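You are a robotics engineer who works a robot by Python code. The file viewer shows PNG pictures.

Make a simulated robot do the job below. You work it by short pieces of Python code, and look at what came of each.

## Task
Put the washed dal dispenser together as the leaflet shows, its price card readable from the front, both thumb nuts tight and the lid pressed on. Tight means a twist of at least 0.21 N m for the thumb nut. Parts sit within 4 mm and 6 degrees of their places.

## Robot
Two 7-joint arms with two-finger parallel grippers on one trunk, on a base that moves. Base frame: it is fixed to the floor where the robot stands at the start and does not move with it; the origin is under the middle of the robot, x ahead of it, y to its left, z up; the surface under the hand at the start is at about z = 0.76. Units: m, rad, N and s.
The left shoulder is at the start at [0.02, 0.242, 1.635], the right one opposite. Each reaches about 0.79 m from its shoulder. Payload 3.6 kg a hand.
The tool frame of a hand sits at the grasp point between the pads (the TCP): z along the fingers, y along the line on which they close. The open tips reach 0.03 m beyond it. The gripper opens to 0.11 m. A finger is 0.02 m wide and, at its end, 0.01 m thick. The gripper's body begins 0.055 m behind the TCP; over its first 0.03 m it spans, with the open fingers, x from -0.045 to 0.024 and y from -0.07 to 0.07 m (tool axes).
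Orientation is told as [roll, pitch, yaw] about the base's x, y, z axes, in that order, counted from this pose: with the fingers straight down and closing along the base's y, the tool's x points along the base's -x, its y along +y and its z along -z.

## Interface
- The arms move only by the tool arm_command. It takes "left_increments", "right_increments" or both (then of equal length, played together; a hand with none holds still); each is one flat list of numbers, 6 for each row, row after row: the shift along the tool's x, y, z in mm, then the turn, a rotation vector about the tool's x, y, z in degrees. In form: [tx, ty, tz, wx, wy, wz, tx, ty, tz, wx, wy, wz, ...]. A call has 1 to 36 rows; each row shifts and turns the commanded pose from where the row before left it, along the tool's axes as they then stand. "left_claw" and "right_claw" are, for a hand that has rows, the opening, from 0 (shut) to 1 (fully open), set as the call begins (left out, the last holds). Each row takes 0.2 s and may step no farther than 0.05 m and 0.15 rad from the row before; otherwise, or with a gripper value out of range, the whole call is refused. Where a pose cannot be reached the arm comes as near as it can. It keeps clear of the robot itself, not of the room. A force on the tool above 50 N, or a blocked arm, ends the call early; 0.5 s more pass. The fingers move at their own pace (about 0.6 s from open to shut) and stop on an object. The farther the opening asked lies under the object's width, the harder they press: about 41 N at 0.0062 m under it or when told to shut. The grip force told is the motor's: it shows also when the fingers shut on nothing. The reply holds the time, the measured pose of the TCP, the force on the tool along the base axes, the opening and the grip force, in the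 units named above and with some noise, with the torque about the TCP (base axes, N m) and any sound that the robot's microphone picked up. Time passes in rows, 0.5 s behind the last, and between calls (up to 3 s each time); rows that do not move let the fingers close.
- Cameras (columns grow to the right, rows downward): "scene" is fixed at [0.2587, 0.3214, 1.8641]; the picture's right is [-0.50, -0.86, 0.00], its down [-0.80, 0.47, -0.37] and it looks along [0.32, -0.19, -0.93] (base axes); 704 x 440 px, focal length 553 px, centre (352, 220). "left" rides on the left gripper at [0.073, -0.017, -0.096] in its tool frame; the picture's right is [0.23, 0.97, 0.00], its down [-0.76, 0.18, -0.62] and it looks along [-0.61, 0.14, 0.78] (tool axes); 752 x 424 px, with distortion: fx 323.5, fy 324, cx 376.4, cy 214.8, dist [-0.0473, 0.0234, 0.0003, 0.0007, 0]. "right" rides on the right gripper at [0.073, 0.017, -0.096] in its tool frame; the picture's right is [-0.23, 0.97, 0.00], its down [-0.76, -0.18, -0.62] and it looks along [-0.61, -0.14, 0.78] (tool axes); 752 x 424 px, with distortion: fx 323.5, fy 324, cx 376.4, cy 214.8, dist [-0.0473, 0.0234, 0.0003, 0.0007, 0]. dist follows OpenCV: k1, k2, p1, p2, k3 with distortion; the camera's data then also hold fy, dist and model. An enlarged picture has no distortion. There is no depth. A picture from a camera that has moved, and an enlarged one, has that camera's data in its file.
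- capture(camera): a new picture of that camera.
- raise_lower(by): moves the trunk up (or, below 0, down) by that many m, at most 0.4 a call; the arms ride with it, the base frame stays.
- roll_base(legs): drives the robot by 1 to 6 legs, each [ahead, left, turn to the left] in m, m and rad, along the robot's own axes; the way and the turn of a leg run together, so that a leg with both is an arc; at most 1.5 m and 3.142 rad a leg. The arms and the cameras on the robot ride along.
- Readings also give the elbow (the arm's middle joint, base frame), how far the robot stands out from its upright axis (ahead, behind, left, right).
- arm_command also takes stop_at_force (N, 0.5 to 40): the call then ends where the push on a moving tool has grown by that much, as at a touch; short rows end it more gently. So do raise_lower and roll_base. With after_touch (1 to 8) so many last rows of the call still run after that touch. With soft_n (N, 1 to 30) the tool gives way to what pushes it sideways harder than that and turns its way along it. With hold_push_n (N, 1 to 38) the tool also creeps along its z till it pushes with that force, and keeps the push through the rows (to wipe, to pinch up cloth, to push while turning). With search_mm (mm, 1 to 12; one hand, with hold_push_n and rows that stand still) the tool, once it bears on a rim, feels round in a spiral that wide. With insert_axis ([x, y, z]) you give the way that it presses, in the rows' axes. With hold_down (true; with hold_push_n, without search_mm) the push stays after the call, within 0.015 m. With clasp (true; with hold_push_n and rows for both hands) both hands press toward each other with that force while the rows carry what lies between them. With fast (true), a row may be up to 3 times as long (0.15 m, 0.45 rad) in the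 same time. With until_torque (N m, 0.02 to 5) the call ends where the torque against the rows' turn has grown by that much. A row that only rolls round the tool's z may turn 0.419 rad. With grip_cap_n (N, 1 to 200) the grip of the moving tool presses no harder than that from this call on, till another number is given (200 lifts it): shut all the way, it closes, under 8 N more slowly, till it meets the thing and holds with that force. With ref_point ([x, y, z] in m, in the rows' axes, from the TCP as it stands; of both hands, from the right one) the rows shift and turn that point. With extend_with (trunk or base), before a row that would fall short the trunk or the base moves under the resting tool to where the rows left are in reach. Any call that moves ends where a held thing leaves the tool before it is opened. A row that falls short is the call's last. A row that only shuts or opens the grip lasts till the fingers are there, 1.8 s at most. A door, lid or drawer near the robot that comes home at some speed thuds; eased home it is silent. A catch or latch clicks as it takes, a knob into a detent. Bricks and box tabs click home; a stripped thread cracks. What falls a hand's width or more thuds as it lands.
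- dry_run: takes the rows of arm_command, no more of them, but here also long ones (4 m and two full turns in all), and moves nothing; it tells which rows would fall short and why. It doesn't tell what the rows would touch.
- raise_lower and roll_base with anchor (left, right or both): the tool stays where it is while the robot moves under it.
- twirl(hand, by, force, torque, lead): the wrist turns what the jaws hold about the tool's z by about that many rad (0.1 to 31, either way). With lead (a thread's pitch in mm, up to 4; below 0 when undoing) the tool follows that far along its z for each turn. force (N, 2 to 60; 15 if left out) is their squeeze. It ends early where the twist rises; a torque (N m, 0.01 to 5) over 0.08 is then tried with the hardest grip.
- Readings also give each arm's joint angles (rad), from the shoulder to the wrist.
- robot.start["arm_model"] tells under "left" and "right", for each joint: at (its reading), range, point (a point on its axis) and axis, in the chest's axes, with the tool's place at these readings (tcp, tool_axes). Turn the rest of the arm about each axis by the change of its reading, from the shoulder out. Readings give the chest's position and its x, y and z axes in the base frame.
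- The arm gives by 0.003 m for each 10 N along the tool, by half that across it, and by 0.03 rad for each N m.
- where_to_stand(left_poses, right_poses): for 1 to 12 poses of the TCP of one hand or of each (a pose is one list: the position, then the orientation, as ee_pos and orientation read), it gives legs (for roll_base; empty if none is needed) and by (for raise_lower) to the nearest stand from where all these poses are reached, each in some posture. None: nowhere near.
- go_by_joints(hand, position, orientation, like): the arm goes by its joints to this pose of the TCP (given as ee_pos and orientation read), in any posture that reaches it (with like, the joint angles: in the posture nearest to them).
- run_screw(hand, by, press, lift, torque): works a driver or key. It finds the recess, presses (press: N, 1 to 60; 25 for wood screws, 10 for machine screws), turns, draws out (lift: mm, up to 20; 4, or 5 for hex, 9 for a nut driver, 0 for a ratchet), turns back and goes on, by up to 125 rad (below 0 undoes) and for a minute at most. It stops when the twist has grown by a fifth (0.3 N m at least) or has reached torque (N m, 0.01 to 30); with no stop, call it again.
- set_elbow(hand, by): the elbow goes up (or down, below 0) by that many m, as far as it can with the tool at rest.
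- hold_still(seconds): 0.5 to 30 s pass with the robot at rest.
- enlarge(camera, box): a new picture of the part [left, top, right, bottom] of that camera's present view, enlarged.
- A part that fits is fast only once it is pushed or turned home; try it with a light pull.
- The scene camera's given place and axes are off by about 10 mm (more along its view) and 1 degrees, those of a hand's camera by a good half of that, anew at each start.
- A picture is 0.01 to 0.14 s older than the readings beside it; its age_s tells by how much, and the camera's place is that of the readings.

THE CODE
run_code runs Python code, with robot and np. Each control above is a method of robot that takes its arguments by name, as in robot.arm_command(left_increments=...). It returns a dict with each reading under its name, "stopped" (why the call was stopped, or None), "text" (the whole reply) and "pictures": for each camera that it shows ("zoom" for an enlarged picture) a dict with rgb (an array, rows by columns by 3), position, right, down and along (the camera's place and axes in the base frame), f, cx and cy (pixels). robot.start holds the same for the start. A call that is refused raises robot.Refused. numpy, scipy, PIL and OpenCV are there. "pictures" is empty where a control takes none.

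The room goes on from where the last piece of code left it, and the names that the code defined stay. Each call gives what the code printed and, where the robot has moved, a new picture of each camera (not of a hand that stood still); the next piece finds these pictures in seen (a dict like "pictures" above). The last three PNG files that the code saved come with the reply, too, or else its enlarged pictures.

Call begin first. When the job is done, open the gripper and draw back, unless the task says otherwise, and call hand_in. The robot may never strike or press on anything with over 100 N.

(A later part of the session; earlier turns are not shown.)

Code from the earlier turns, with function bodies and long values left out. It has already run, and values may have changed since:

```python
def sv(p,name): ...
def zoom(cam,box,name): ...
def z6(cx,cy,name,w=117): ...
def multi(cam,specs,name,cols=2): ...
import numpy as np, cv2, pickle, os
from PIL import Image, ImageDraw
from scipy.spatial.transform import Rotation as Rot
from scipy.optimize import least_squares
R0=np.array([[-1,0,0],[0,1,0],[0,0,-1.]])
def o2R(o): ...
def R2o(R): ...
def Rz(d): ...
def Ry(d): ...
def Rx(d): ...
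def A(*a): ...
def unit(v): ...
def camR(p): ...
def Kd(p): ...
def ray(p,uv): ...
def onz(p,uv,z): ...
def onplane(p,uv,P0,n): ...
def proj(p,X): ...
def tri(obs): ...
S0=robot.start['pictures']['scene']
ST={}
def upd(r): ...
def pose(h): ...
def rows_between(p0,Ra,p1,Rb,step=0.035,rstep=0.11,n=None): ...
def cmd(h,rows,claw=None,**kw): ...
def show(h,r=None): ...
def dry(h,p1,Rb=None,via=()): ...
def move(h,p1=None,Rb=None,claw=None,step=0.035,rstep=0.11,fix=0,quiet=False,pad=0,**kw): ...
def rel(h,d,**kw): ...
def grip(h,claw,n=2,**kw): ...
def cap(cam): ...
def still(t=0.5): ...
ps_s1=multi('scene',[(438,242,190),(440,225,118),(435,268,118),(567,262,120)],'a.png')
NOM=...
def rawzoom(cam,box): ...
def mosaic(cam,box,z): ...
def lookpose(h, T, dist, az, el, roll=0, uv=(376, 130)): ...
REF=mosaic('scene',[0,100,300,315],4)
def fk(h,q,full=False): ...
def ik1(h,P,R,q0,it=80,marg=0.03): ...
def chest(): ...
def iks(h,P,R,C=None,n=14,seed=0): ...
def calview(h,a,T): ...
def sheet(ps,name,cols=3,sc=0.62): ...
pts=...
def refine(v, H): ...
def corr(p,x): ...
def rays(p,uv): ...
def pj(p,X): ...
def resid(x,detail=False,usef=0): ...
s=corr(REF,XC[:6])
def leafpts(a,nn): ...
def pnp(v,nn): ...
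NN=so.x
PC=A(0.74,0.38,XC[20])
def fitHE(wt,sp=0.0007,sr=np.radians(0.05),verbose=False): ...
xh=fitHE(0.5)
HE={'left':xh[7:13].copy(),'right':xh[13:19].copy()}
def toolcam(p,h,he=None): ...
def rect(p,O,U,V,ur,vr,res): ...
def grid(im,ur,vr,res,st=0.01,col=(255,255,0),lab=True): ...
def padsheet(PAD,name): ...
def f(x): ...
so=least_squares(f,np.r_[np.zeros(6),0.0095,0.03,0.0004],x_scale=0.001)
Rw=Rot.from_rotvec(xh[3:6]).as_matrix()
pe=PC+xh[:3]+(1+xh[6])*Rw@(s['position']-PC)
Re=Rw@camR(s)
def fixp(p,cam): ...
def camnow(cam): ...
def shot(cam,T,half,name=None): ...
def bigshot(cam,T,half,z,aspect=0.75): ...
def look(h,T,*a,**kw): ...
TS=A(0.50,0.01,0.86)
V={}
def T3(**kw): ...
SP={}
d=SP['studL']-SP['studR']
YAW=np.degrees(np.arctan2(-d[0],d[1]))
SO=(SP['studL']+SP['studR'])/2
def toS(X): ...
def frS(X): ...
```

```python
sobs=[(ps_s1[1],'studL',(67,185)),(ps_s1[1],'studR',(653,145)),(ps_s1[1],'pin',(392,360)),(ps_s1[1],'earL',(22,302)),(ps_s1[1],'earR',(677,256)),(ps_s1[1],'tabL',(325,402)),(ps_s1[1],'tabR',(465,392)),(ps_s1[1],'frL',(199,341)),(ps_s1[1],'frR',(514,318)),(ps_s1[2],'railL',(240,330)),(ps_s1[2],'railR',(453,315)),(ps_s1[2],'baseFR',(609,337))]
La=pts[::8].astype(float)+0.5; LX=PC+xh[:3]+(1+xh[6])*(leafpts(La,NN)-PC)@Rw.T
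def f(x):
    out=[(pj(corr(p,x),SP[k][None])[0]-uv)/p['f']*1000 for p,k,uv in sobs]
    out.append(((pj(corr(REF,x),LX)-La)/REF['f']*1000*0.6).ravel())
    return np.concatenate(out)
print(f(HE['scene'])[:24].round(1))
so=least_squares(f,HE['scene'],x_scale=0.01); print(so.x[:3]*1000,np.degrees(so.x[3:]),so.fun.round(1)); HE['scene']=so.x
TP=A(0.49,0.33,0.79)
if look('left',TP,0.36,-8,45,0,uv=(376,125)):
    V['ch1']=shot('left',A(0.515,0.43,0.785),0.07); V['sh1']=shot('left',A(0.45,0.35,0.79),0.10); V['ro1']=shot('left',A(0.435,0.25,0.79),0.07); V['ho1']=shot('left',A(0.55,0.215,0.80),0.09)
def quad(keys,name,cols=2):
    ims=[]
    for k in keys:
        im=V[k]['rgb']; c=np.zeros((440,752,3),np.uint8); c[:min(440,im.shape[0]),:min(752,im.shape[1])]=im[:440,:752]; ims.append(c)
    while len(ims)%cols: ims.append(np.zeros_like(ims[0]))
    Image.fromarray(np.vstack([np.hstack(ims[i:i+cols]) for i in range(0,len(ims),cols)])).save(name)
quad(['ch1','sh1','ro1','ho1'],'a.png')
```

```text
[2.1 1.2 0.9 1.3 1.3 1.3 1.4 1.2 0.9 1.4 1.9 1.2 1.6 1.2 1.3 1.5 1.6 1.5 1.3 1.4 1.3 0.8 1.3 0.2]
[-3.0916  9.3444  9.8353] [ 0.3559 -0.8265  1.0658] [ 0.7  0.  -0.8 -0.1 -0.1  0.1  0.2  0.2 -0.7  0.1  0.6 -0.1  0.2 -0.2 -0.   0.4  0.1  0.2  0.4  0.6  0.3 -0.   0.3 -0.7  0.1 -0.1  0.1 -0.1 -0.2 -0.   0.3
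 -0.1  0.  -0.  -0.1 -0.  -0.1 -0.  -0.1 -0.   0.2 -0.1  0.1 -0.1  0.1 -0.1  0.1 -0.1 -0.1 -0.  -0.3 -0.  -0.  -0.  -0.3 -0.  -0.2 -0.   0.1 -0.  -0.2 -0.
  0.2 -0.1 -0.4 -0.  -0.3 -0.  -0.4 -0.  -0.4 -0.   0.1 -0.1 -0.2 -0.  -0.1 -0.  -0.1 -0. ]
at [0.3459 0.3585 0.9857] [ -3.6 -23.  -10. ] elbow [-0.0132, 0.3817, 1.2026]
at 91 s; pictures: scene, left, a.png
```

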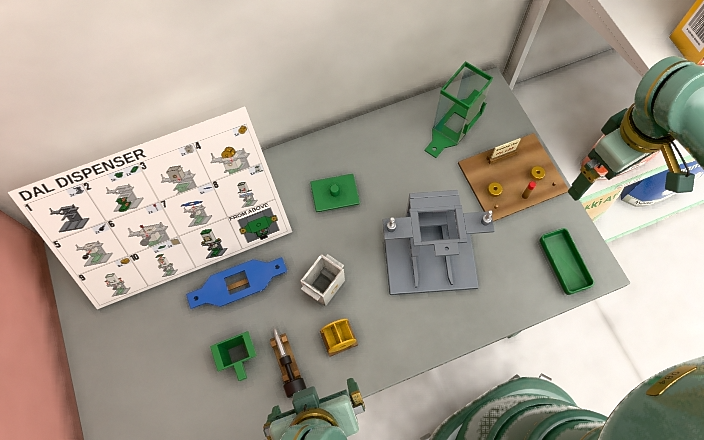

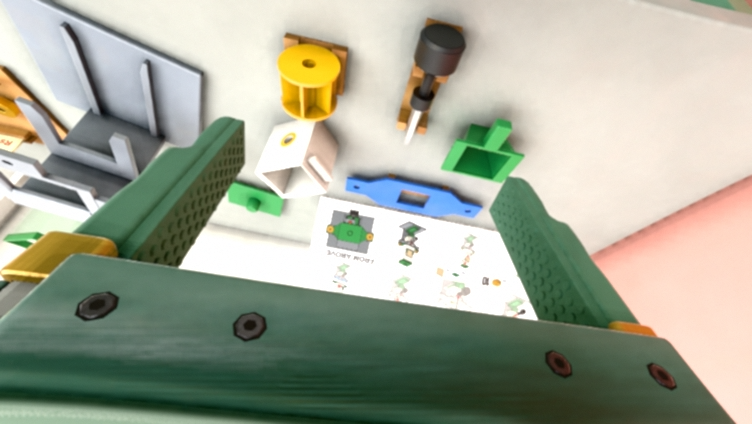

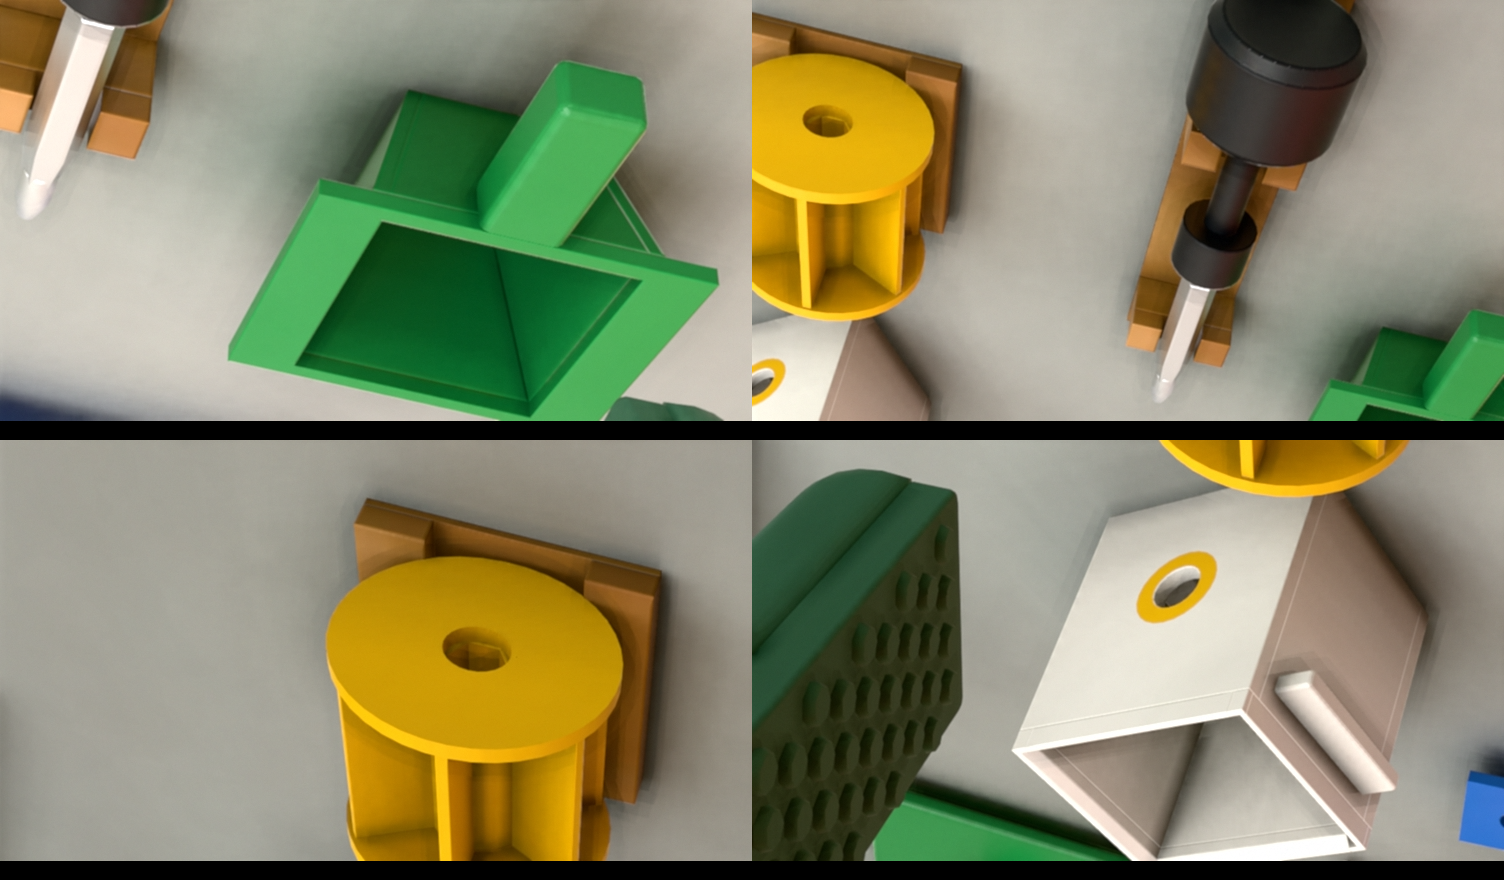

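```python
PCH=A(0.515,0.43,0.785);PSH=A(0.45,0.35,0.785);PRO=A(0.435,0.245,0.79);PHO=A(0.55,0.215,0.80)
def four(k):
    V['ch'+k]=shot('left',PCH,0.085); V['sh'+k]=shot('left',PSH,0.12); V['ro'+k]=shot('left',PRO,0.07); V['ho'+k]=shot('left',PHO,0.10)
    quad([n+k for n in('ch','sh','ro','ho')],'q%s.png'%k)
if look('left',A(0.49,0.33,0.79),0.36,-8,22,0,uv=(376,125)): four('2')
if look('left',A(0.48,0.33,0.79),0.36,50,50,0,uv=(376,125)): four('3')
move('left',A(0.33,0.48,1.04),R0,quiet=True); still()
V['ch0']=shot('scene',PCH,0.11);V['sh0']=shot('scene',PSH,0.13);V['ro0']=shot('scene',PRO,0.1);V['ho0']=shot('scene',PHO,0.1)
quad([n+'0' for n in('ch','sh','ro','ho')],'q0.png')
```

```text
at [0.2773 0.3657 0.9075] [ -2.8 -45.1 -10.9] elbow [-0.0751, 0.3967, 1.2266]
at [0.3884 0.2335 0.9953] [ -4.1 -17.6  48.4] elbow [0.0505, 0.2188, 1.1708]
at 100 s; pictures: scene, left, q2.png, q3.png, q0.png
```

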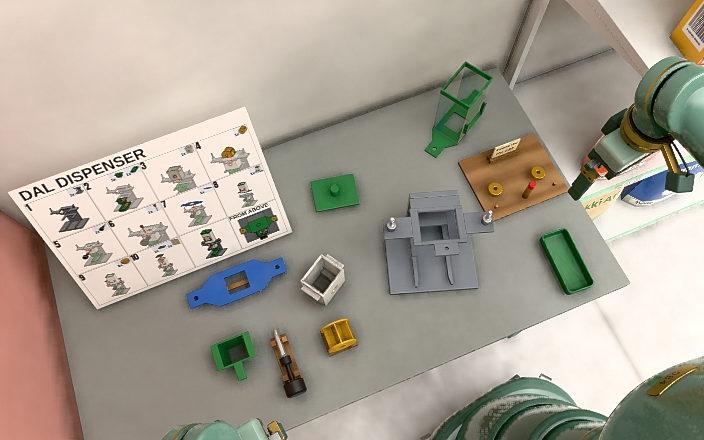

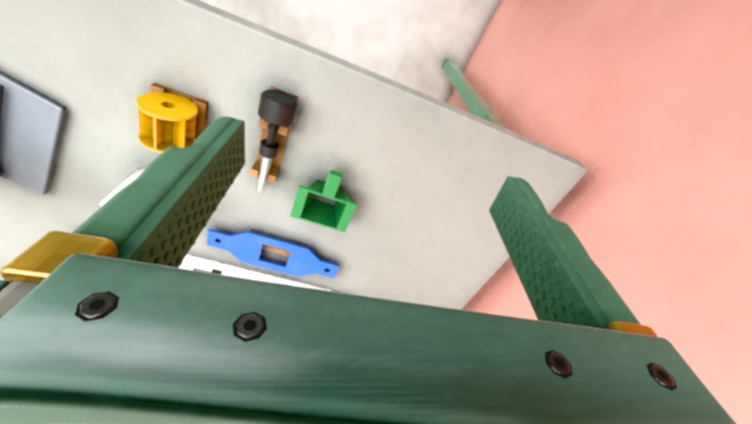

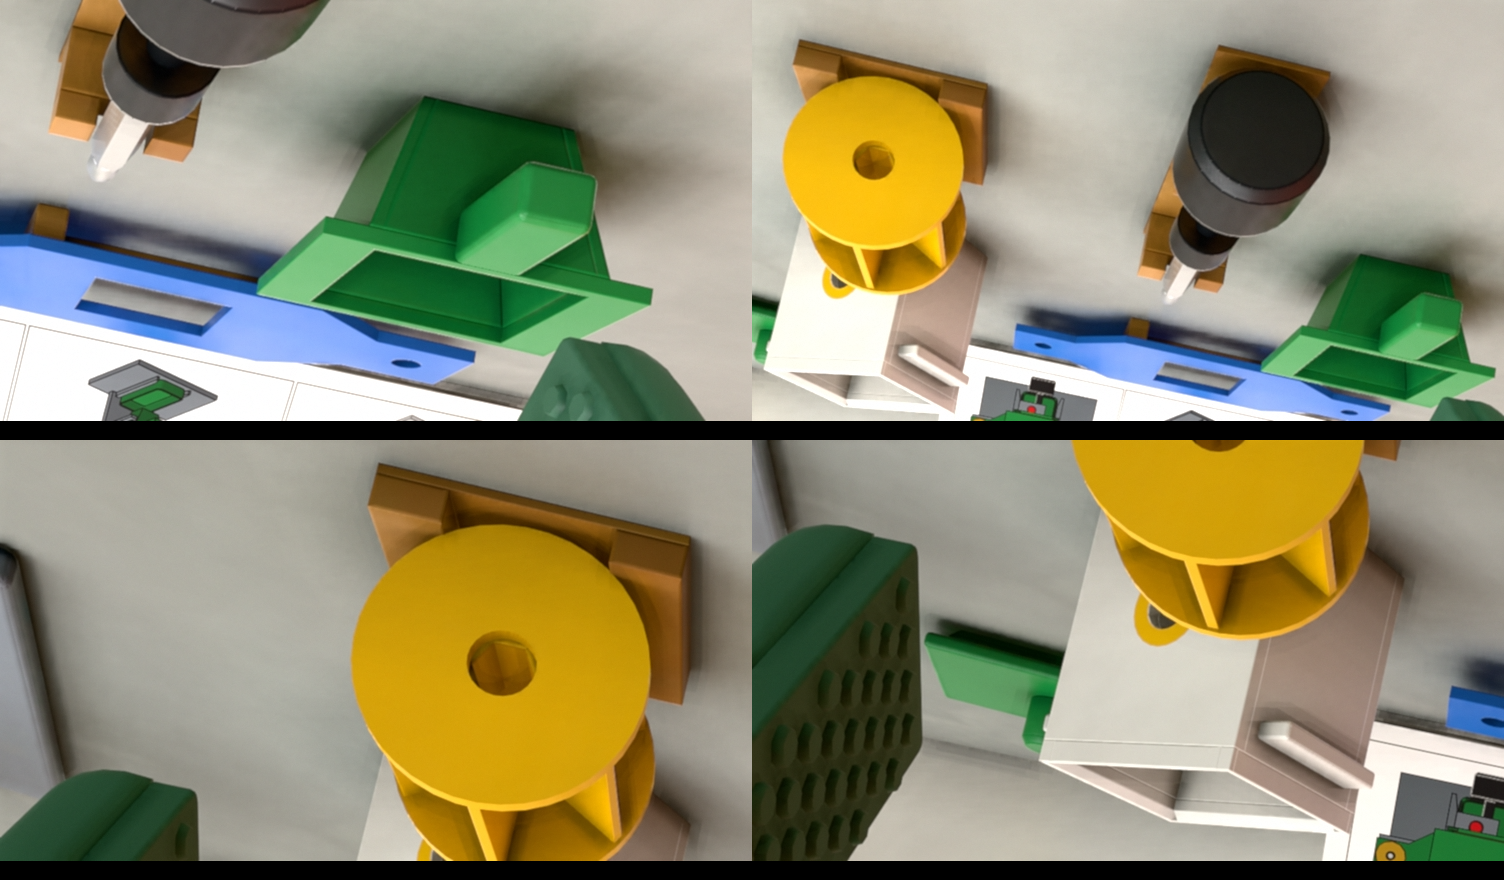

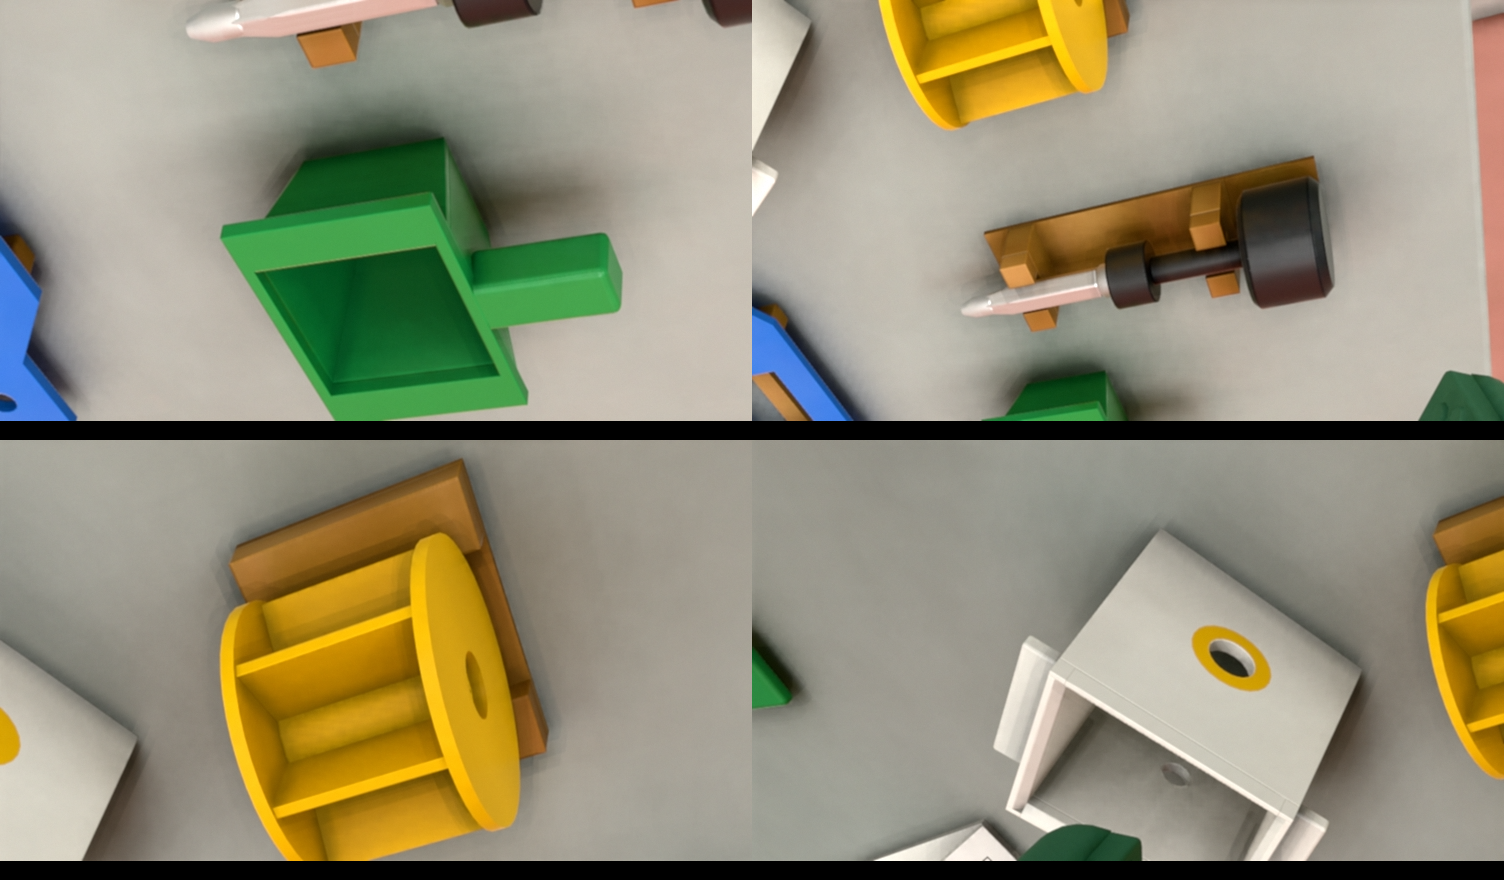

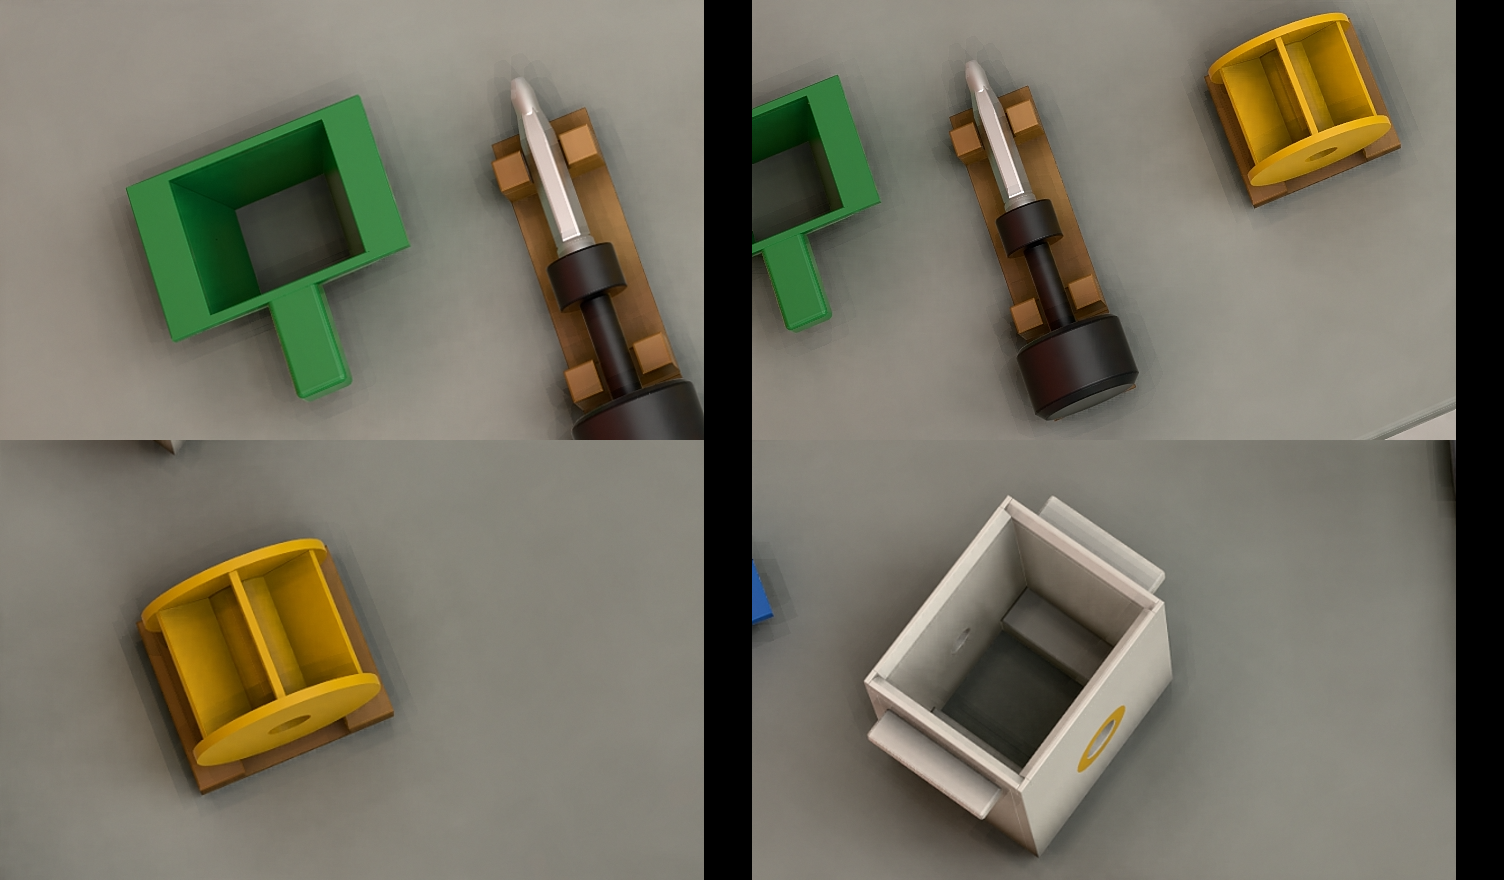

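```python
PP={}
for nm,kw in dict(
 chFR=dict(ch0=(410,246),ch1=(317,192),ch2=(325,231),ch3=(431,207)),
 chFL=dict(ch0=(174,339),ch1=(717,282),ch2=(651,303),ch3=(527,404)),
 chBR=dict(ch0=(358,96),ch1=(229,359),ch2=(258,295),ch3=(221,238)),
 chBL=dict(ch0=(126,188),ch2=(548,354)),
 chFRlow=dict(ch1=(320,179),ch2=(326,217),ch3=(431,193)),
 chbotR=dict(ch1=(409,91),ch2=(425,97),ch3=(443,139)),
 chhR=dict(ch0=(347,379),ch1=(565,108),ch2=(525,213),ch3=(606,273)),
 chhL=dict(ch0=(301,397),ch1=(645,123),ch2=(594,228),ch3=(619,309)),
 chhRb=dict(ch1=(558,61),ch2=(527,162),ch3=(606,233)),
 chiFR=dict(ch0=(365,253),ch1=(382,222),ch2=(372,250),ch3=(435,246)),
 hoFR=dict(ho0=(413,164),ho1=(261,311),ho2=(289,321),ho3=(300,232)),
 hoFL=dict(ho0=(267,351),ho1=(491,269),ho2=(479,329),ho3=(537,375)),
 hoBR=dict(ho0=(256,56),ho3=(254,369)),
 hoBL=dict(ho0=(112,242),ho1=(613,409)),
 hobR=dict(ho0=(420,238),ho1=(357,78),ho3=(409,89)),
 hobL=dict(ho0=(286,416),ho3=(610,231)),
 horing=dict(ho0=(349,299),ho1=(425,147),ho3=(479,218)),
 holugF=dict(ho0=(232,378),ho1=(557,244),ho2=(533,298)),
 holugB=dict(ho0=(116,298),ho1=(643,349),ho2=(620,345)),
 rohole=dict(ro0=(289,284),ro1=(476,209),ro2=(502,223),ro3=(476,245)),
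 rovF=dict(ro0=(280,259),ro1=(441,318),ro2=(475,366),ro3=(443,324)),
 rovB=dict(ro0=(234,133),ro3=(277,372)),
 shtip=dict(sh0=(220,62),sh1=(408,400),sh2=(418,302),sh3=(210,313)),
 shend=dict(sh2=(506,130),sh0=(338,405),sh1=(538,22)),
 ).items():
    PP[nm],e=T3(**kw); print(nm,PP[nm],e)
def frame(R_,L_,pts,O):
    d=PP[L_]-PP[R_]; y=np.degrees(np.arctan2(-d[0],d[1])); print('yaw',y,'O',O)
    for k in pts: print('  ',k,((PP[k]-O)@Rz(y)*1000).round(1))
    return y
CHO=(PP['chFR']+PP['chFL']+PP['chBR']+PP['chBL'])/4
frame('chFR','chFL',[k for k in PP if k[:2]=='ch'],CHO); d=PP['chBL']-PP['chBR']; print(np.degrees(np.arctan2(-d[0],d[1])))
HOO=(PP['hoFR']+PP['hoFL']+PP['hoBR']+PP['hoBL'])/4
frame('hoFR','hoFL',[k for k in PP if k[:2]=='ho'],HOO); d=PP['hoBL']-PP['hoBR']; print(np.degrees(np.arctan2(-d[0],d[1])))
d=PP['rovB']-PP['rovF']; print(np.degrees(np.arctan2(d[1],d[0])),d); d=PP['shtip']-PP['shend']; print(np.degrees(np.arctan2(d[1],d[0])),d)
```

```text
chFR [0.4943 0.4166 0.8002] [0.67 1.41 0.79 0.88]
chFL [0.5064 0.4913 0.7994] [1.06 1.27 0.5  1.15]
chBR [0.5437 0.4096 0.8   ] [0.81 0.99 0.69 0.84]
chBL [0.5565 0.4851 0.7988] [0.54 0.54]
chFRlow [0.4938 0.4164 0.7971] [0.79 0.67 0.16]
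chbotR [0.5037 0.4351 0.7615] [0.88 0.7  0.22]
chhR [0.469  0.4515 0.7995] [0.73 1.15 0.93 0.95]
chhL [0.4716 0.4658 0.7986] [0.7  1.38 1.09 0.71]
chhRb [0.4682 0.4504 0.7891] [1.04 0.78 0.37]
chiFR [0.4996 0.4289 0.8004] [0.86 0.87 0.08 0.78]
hoFR [0.5448 0.1976 0.8363] [1.2  0.31 0.95 0.94]
hoFL [0.5199 0.2571 0.8352] [0.41 0.39 1.1  1.06]
hoBR [0.5948 0.2187 0.8351] [0.86 0.86]
hoBL [0.5687 0.2781 0.8355] [0.27 0.27]
hobR [0.5451 0.197  0.7603] [1.02 0.39 1.19]
hobL [0.5193 0.2575 0.7603] [1.18 1.18]
horing [0.5319 0.227  0.7922] [0.72 0.2  0.85]
holugF [0.5214 0.2687 0.8251] [0.49 0.15 0.56]
holugB [0.5578 0.2845 0.8241] [0.1  0.59 0.58]
rohole [0.4278 0.2698 0.7921] [0.65 0.54 0.65 0.8 ]
rovF [0.4312 0.2697 0.8194] [0.08 0.66 0.83 0.45]
rovB [0.4672 0.2634 0.819 ] [0.72 0.72]
shtip [0.5271 0.3659 0.7833] [1.25 0.62 1.36 0.52]
shend [0.3956 0.3847 0.7834] [0.26 1.27 1.02]
yaw -9.191453669673185 O [0.5252 0.4507 0.7996]
   chFR [-25.1 -38.5   0.6]
   chFL [-25.1  37.1  -0.2]
   chBR [ 24.8 -37.6   0.4]
   chBL [25.4 39.  -0.8]
   chFRlow [-25.6 -38.9  -2.5]
   chbotR [-18.8 -18.9 -38.1]
   chhR [-55.7  -8.2  -0.1]
   chhL [-55.4   6.3  -0.9]
   chhRb [-56.2  -9.4 -10.5]
   chiFR [-21.9 -25.6   0.8]
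-9.600200679060622
yaw 22.70450086292914 O [0.557  0.2379 0.8355]
   hoFR [-26.9 -32.4   0.8]
   hoFL [-26.9  32.1  -0.3]
   hoBR [ 27.4 -32.3  -0.4]
   hoBL [26.3 32.6 -0. ]
   hobR [-26.8 -33.1 -75.2]
   hobL [-27.3  32.7 -75.2]
   horing [-27.4  -0.3 -43.3]
   holugF [-21.   42.2 -10.4]
   holugB [ 18.7  42.8 -11.4]
23.69988333649931
-9.852842361421159 [ 0.036  -0.0063 -0.0004]
-8.120731570008502 [ 0.1315 -0.0188 -0.0001]
at 100 s; pictures: none, as the robot has not moved
```

```python
PTR=A(0.345,-0.215,0.775);PBO=A(0.555,-0.235,0.785);PHP=A(0.71,-0.19,0.83)
print(onz(camnow('scene'),(567,262),0.775),onz(camnow('scene'),(512,175),0.78),onz(camnow('scene'),(453,128),0.765))
PTR=onz(camnow('scene'),(567,262),0.775);PBO=onz(camnow('scene'),(512,175),0.785);PHP=onz(camnow('scene'),(453,128),0.765)+A(0,0,0.06)
for a in [(0.36,-8,40,0),(0.36,-45,45,0),(0.36,10,60,0)]:
    p,R=lookpose('right',PBO,*a); print(a,p,np.degrees(R2o(R)),dry('right',p,R)[:140])
for a in [(0.33,-8,55,0),(0.33,-60,50,0),(0.33,-30,50,0)]:
    p,R=lookpose('right',PTR,*a); print(a,p,np.degrees(R2o(R)),dry('right',p,R)[:140])
for a in [(0.40,0,45,0),(0.40,20,40,0),(0.42,-30,45,0)]:
    p,R=lookpose('right',PHP,*a); print(a,p,np.degrees(R2o(R)),dry('right',p,R)[:140])
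```

```text
[ 0.3426 -0.2062  0.775 ] [ 0.5568 -0.2285  0.78  ] [ 0.726 -0.195  0.765]
(0.36, -8, 40, 0) [ 0.3896 -0.2087  0.9628] [  3.8468 -26.7793  -5.6347] every row is in reach
(0.36, -45, 45, 0) [ 0.4447 -0.1238  0.9766] [  4.0687 -21.7834 -42.7261] every row is in reach
(0.36, 10, 60, 0) [ 0.4621 -0.2485  1.009 ] [ 4.6613 -6.7943 12.1264] every row is in reach
(0.33, -8, 55, 0) [ 0.2451 -0.1986  0.9652] [  4.472  -11.7908  -5.843 ] every row is in reach
(0.33, -60, 50, 0) [ 0.2805 -0.1106  0.956 ] [  4.2757 -16.7872 -57.7945] every row is in reach
(0.33, -30, 50, 0) [ 0.241  -0.1545  0.956 ] [  4.2757 -16.7872 -27.7945] every row is in reach
(0.4, 0, 45, 0) [ 0.5473 -0.201   1.0449] [  4.0687 -21.7834   2.2739] every row is in reach
(0.4, 20, 40, 0) [ 0.5427 -0.2681  1.0285] [  3.8468 -26.7793  22.3653] every row is in reach
(0.42, -30, 45, 0) [ 0.556  -0.1037  1.059 ] [  4.0687 -21.7834 -27.7261] every row is in reach
at 100 s; pictures: scene
```

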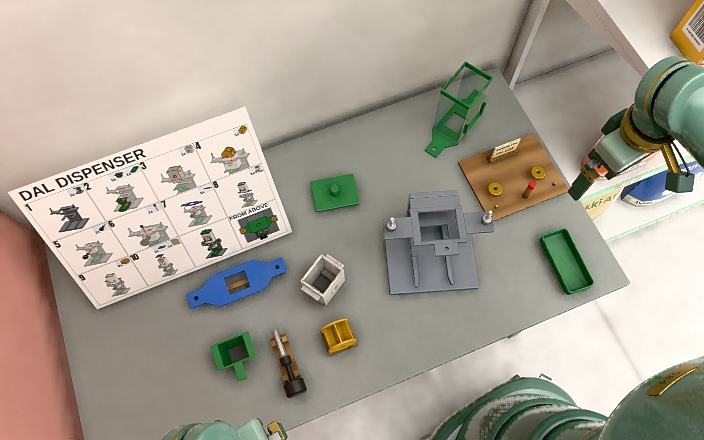

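```python
Pr,Rr=pose('right')
T=Pr+A(-0.03,0,0.09)
for a in [(0.42,-90,5,0),(0.42,-90,15,0),(0.45,-90,25,0)]:
    p,R=lookpose('left',T,*a); print(a,p,np.degrees(R2o(R)),dry('left',p,R)[:140])
g=shot('scene',T,0.2,'g.png')
```

```text
(0.42, -90, 5, 0) [0.3753 0.0999 1.2447] [ -0.9569 -61.6968 -94.3502] every row is in reach
(0.42, -90, 15, 0) [0.3753 0.0858 1.2957] [ -2.1751 -51.7188 -93.328 ] every row is in reach
(0.45, -90, 25, 0) [0.3753 0.0902 1.3561] [ -2.9491 -41.7327 -92.7623] every row is in reach
at 100 s; pictures: scene, g.png
```

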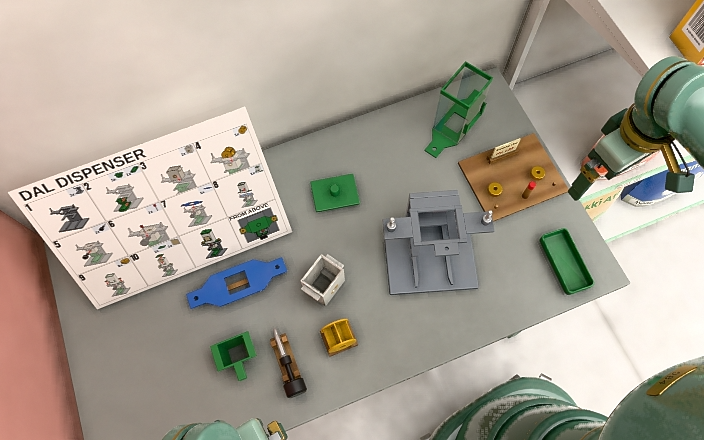

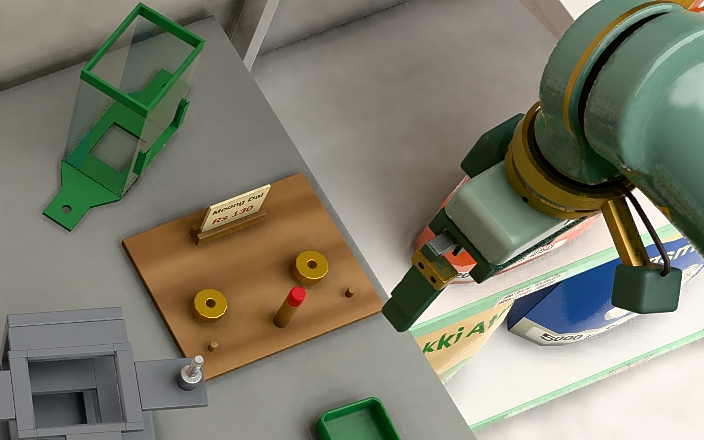

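```python
T=Pr+A(-0.02,0,0.08)
look('left',T,0.45,-90,3,0)
g=bigshot('left',T,0.17,2.4,1.0)
Pr,Rr=pose('right')
ur=(-0.09,0.12);vr=(-0.24,0.04)
im=grid(rect(g,Pr,Rr[:,0],Rr[:,2],ur,vr,0.0003),ur,vr,0.0003,0.02)
move('right',Pr,Rz(90)@R0,quiet=True); still()
g2=bigshot('left',T,0.17,2.4,1.0)
Pr,Rr=pose('right')
ur=(-0.10,0.10)
im2=grid(rect(g2,Pr,Rr[:,1],Rr[:,2],ur,vr,0.0003),ur,vr,0.0003,0.02)
Image.fromarray(np.hstack([im,im2])).save('a.png')
```

```text
at [0.3857 0.1318 1.224 ] [ -0.7 -63.7 -94.8] elbow [0.1308, 0.3164, 1.1976]
at 109 s; pictures: scene, right, left, a.png
```

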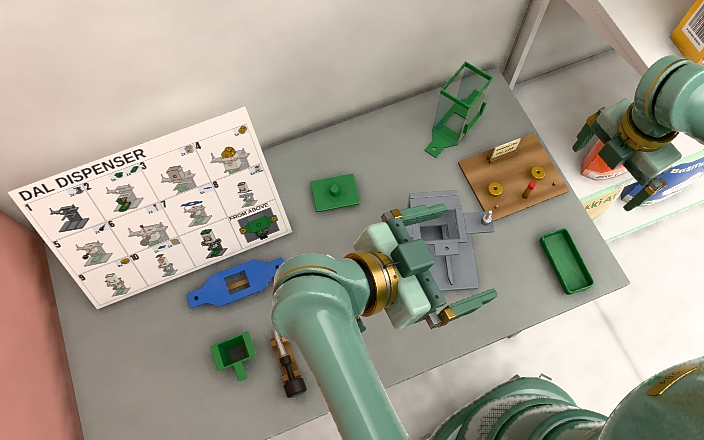

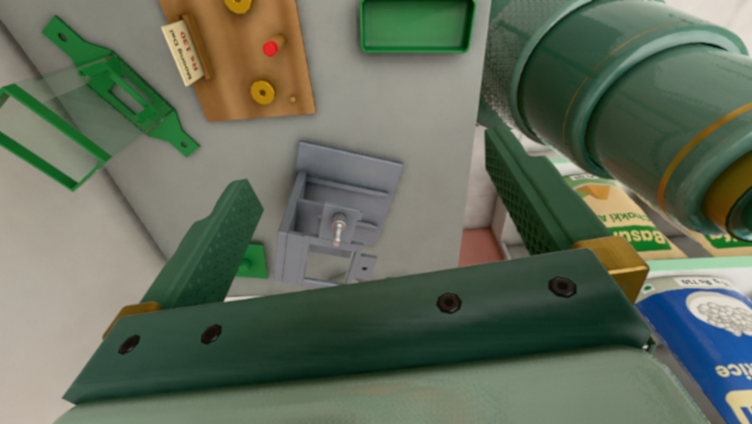

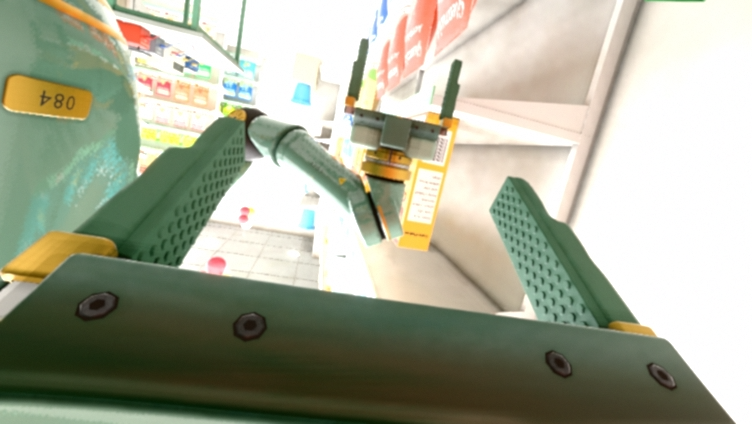

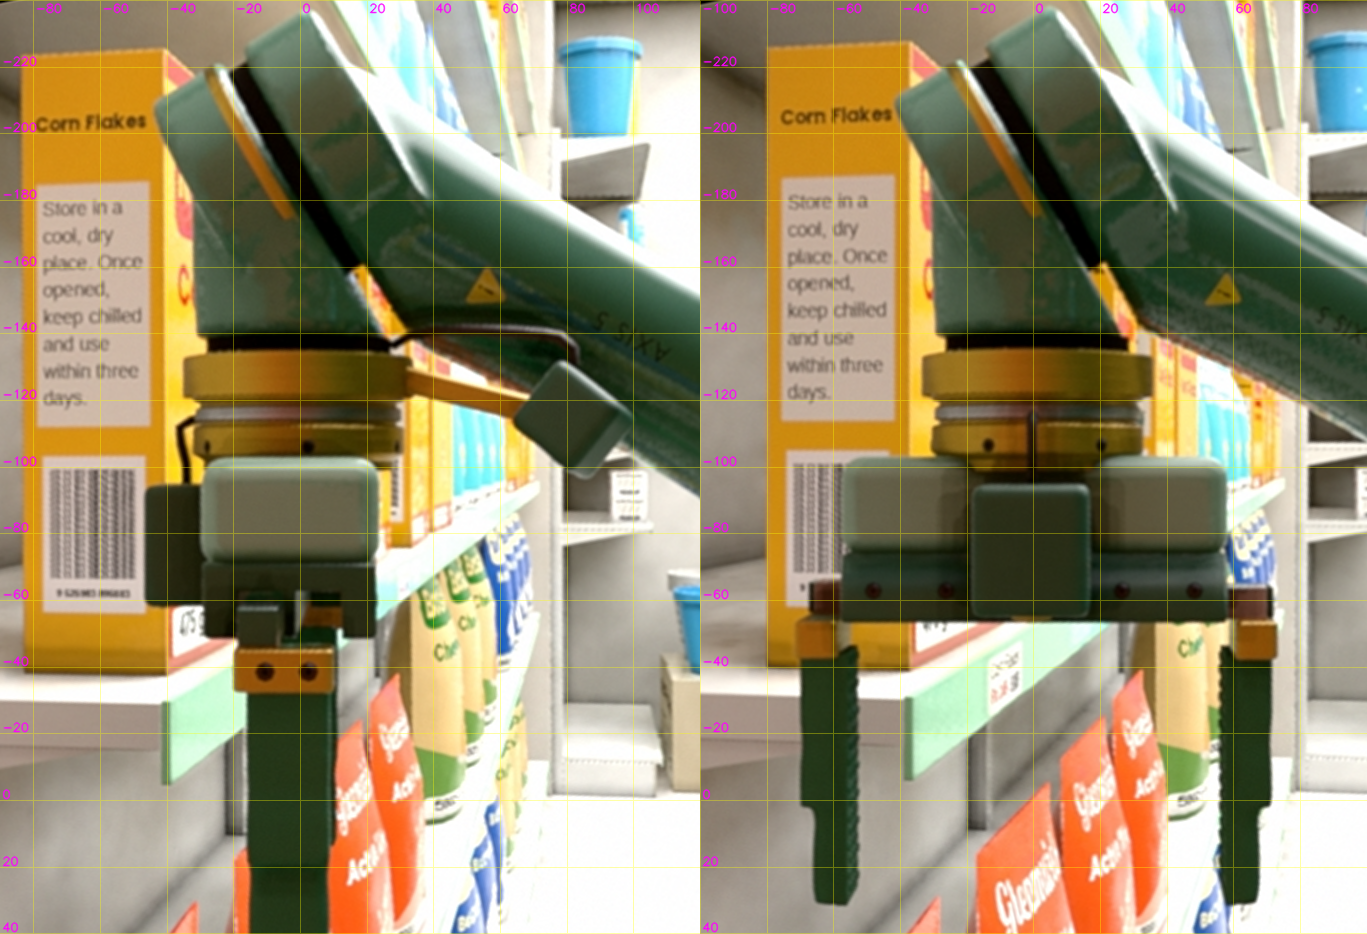

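```python
lib5=r'''
def boxpts(lo,hi,st):
    ax=[np.linspace(a,b,max(2,int(np.ceil((b-a)/st))+1)) for a,b in zip(lo,hi)]
    G=np.stack(np.meshgrid(*ax,indexing='ij'),-1).reshape(-1,3)
    return G[(np.isclose(G,lo)|np.isclose(G,hi)).any(1)]
def cylpts(r,z0,z1,st):
    a=np.linspace(0,2*np.pi,int(2*np.pi*r/st)+1); return np.array([[r*np.cos(t),r*np.sin(t),z] for t in a for z in np.linspace(z0,z1,int((z1-z0)/st)+2)])
_G={}
def gripperpts(h,w):
    if h not in _G:
        cy=-0.017 if h=='left' else 0.017
        _G[h]=dict(body=np.vstack([boxpts((-0.025,-0.057,-0.103),(0.024,0.057,-0.054),0.005),boxpts((-0.046,-0.019,-0.096),(-0.025,0.019,-0.056),0.005)]),
          wrist=np.vstack([cylpts(0.035,-0.14,-0.10,0.008),cylpts(0.046,-0.24,-0.14,0.01)]),
          cam=np.vstack([boxpts((0.062,cy-0.026,-0.133),(0.101,cy+0.026,-0.092),0.008),boxpts((0.03,-0.02,-0.143),(0.065,0.02,-0.115),0.01)]),
          f=np.vstack([boxpts((-0.01,0,0.002),(0.01,0.011,0.030),0.003),boxpts((-0.0105,0,-0.044),(0.0105,0.015,0.002),0.003),boxpts((-0.013,0.002,-0.066),(0.013,0.0165,-0.043),0.004)]))
    g=_G[h]; f=g['f']+A(0,w/2,0)
    return dict(body=g['body'],wrist=g['wrist'],cam=g['cam'],fing=np.vstack([f,f*A(1,-1,1)]))
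OB={}
def addbox(n,O,yaw,lo,hi): OB[n]=(np.array(O,float),yaw,np.array(lo,float),np.array(hi,float))
def sdist(X,b):
    O,yaw,lo,hi=b; Y=(X-O)@Rz(yaw); d=np.maximum(lo-Y,Y-hi)
    return np.linalg.norm(np.maximum(d,0),axis=1)+np.minimum(d.max(1),0)
def clear(h,P,R,w,skip=(),extra=None,top=4):
    g=gripperpts(h,w)
    if extra is not None: g['held']=extra
    out=[]
    for k,p in g.items():
        X=P+p@R.T; c=X.mean(0); rad=np.linalg.norm(X-c,axis=1).max()
        for n,b in OB.items():
            if any(n.startswith(s_) for s_ in skip): continue
            if sdist(c[None],b)[0]-rad>0.06: continue
            out.append((round(float(sdist(X,b).min())*1000,1),k,n))
    return sorted(out)[:top]
def pathclear(h,P1,R1,w=None,skip=(),extra=None,P0=None,Ra=None,top=3):
    if P0 is None: P0,Ra=pose(h)
    w=ST[h+'_grip_width'] if w is None else w
    rv=Rot.from_matrix(Ra.T@R1).as_rotvec(); n=int(max(np.linalg.norm(P1-P0)/0.012,np.linalg.norm(rv)/0.07))+2
    best={}
    for t in np.linspace(0,1,n):
        for d,k,nm in clear(h,P0+t*(P1-P0),Ra@Rot.from_rotvec(rv*t).as_matrix(),w,skip,extra):
            if (k,nm) not in best or d<best[k,nm][0]: best[k,nm]=(d,k,nm,round(float(t),2))
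    return sorted(best.values())[:top]
def go(h,P,R=None,mind=15,skip=(),extra=None,w=None,**kw):
    P=np.array(P,float); R=pose(h)[1] if R is None else R
    c=pathclear(h,P,R,w,skip,extra)
    if c and c[0][0]<mind: raise RuntimeError('too close %s'%c)
    t=dry(h,P,R)
    if 'every row' not in t: raise RuntimeError(t)
    return move(h,P,R,**kw)
def look(h,T,*a,**kw):
    p,R=lookpose(h,T,*a,**kw)
    try: go(h,p,R,quiet=True,mind=20)
    except RuntimeError as e: print('skip',a,p,str(e)[:220]); return False
    still(0.6); print('at',pose(h)[0],np.degrees(ST[h+'_orientation']).round(1),'elbow',ST[h+'_elbow']); return True
'''
open('lib5.py','w').write(lib5); exec(lib5)
def sbox(n,u,v,z): addbox(n,SO,YAW,(u[0]/1e3,v[0]/1e3,z[0]/1e3),(u[1]/1e3,v[1]/1e3,z[1]/1e3))
def standboxes():
    sbox('s_base',(-84,73),(-89,89),(760,770)); sbox('s_wall',(55,73),(-46,46),(770,915))
    sbox('s_deck',(-36,73),(-48,48),(910,915)); sbox('s_tab',(-58,-35),(-30,12),(910,915)); sbox('s_ears',(-20,20),(-100,100),(910,915))
    for s_ in(-1,1):
        sbox('s_stud%d'%s_,(-8,8),(s_*85-8,s_*85+8),(915,959))
        sbox('s_fork%d'%s_,(-34,60),sorted((s_*28,s_*46)),(845,850)); sbox('s_rail%d'%s_,(-75,60),sorted((s_*31,s_*37)),(770,778))
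standboxes()
addbox('table',(0.236,-0.30,0),-8.3,(0,-0.01,0.70),(0.60,1.05,0.76))
addbox('shelf',(0.43,-0.375,0),-8.3,(0,-1,0),(0.6,0,1.8))
addbox('backwall',(0.83,-0.36,0),-8.3,(0,-1,0),(0.3,1.5,2))
addbox('sidewall',(0.4,0.80,0),-8.3,(-1,0,0),(1,0.3,2))
addbox('leaflet',(0.69,0.24,0),-8.3,(0,-0.01,0.76),(0.2,0.42,0.86)); addbox('leaflet2',(0.69,0.24,0),-8.3,(0.05,-0.01,0.76),(0.2,0.42,1.0))
addbox('chute',CHO,-9.4,(-0.057,-0.039,-0.04),(0.026,0.039,0.0))
addbox('housing',HOO,23.2,(-0.028,-0.043,-0.076),(0.028,0.043,0))
addbox('rotor',PP['rohole'],-9,(-0.004,-0.031,-0.032),(0.047,0.031,0.028))
addbox('shaft',PP['shend'],-8.2,(0,-0.019,-0.024),(0.134,0.019,0.019))
addbox('plate',(0.64,0.39,0),-9,(-0.04,-0.10,0.76),(0.04,0.10,0.785))
addbox('lid',(0.715,0.115,0),-20,(-0.04,-0.055,0.76),(0.04,0.055,0.795))
addbox('tray',PTR,-5,(-0.068,-0.032,-0.015),(0.068,0.032,0.012))
addbox('board',PBO,-8,(-0.075,-0.095,-0.025),(0.075,0.095,0.045))
addbox('hopper',(0.726,-0.195,0),20,(-0.045,-0.055,0.76),(0.04,0.055,0.93))
go('left',A(0.33,0.45,1.06),R0)
go('right',A(0.40,-0.20,1.08),R0)
if look('right',PBO,0.34,10,60,0): V['bo1']=bigshot('right',PBO,0.11,3.5,0.75); sv(V['bo1'],'bo1.png')
if look('right',PBO,0.36,-8,30,0): V['bo2']=bigshot('right',PBO,0.11,3.8,0.7); sv(V['bo2'],'bo2.png'); V['hp2']=bigshot('right',PHP,0.12,4.5,1.0); sv(V['hp2'],'hp2.png')
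```

```text
left p [0.3297 0.45   1.061 ] o [-0.06 -0.17  0.  ] F [0.0, 1.1, 0.2] T [-0.02, -0.02, 0.02] w 0.1096 gf 0.0 stop None
   > left joints allow a turn about the tool's z of: [3.665, -4.538]
right p [ 0.399  -0.1989  1.0805] o [ 0.    0.   -0.06] F [-0.7, 0.5, 0.0] T [0.02, -0.01, 0.0] w 0.1098 gf 0.1 stop None
   > right joints allow a turn about the tool's z of: [1.571, -4.538]
at [ 0.4712 -0.2486  0.9931] [ 4.2 -6.9 11.9] elbow [0.1717, -0.3271, 1.2188]
at [ 0.3613 -0.2032  0.9328] [  3.8 -36.4  -5.4] elbow [-0.0075, -0.3076, 1.1763]
at 120 s; pictures: scene, right, left, bo1.png, bo2.png, hp2.png
```

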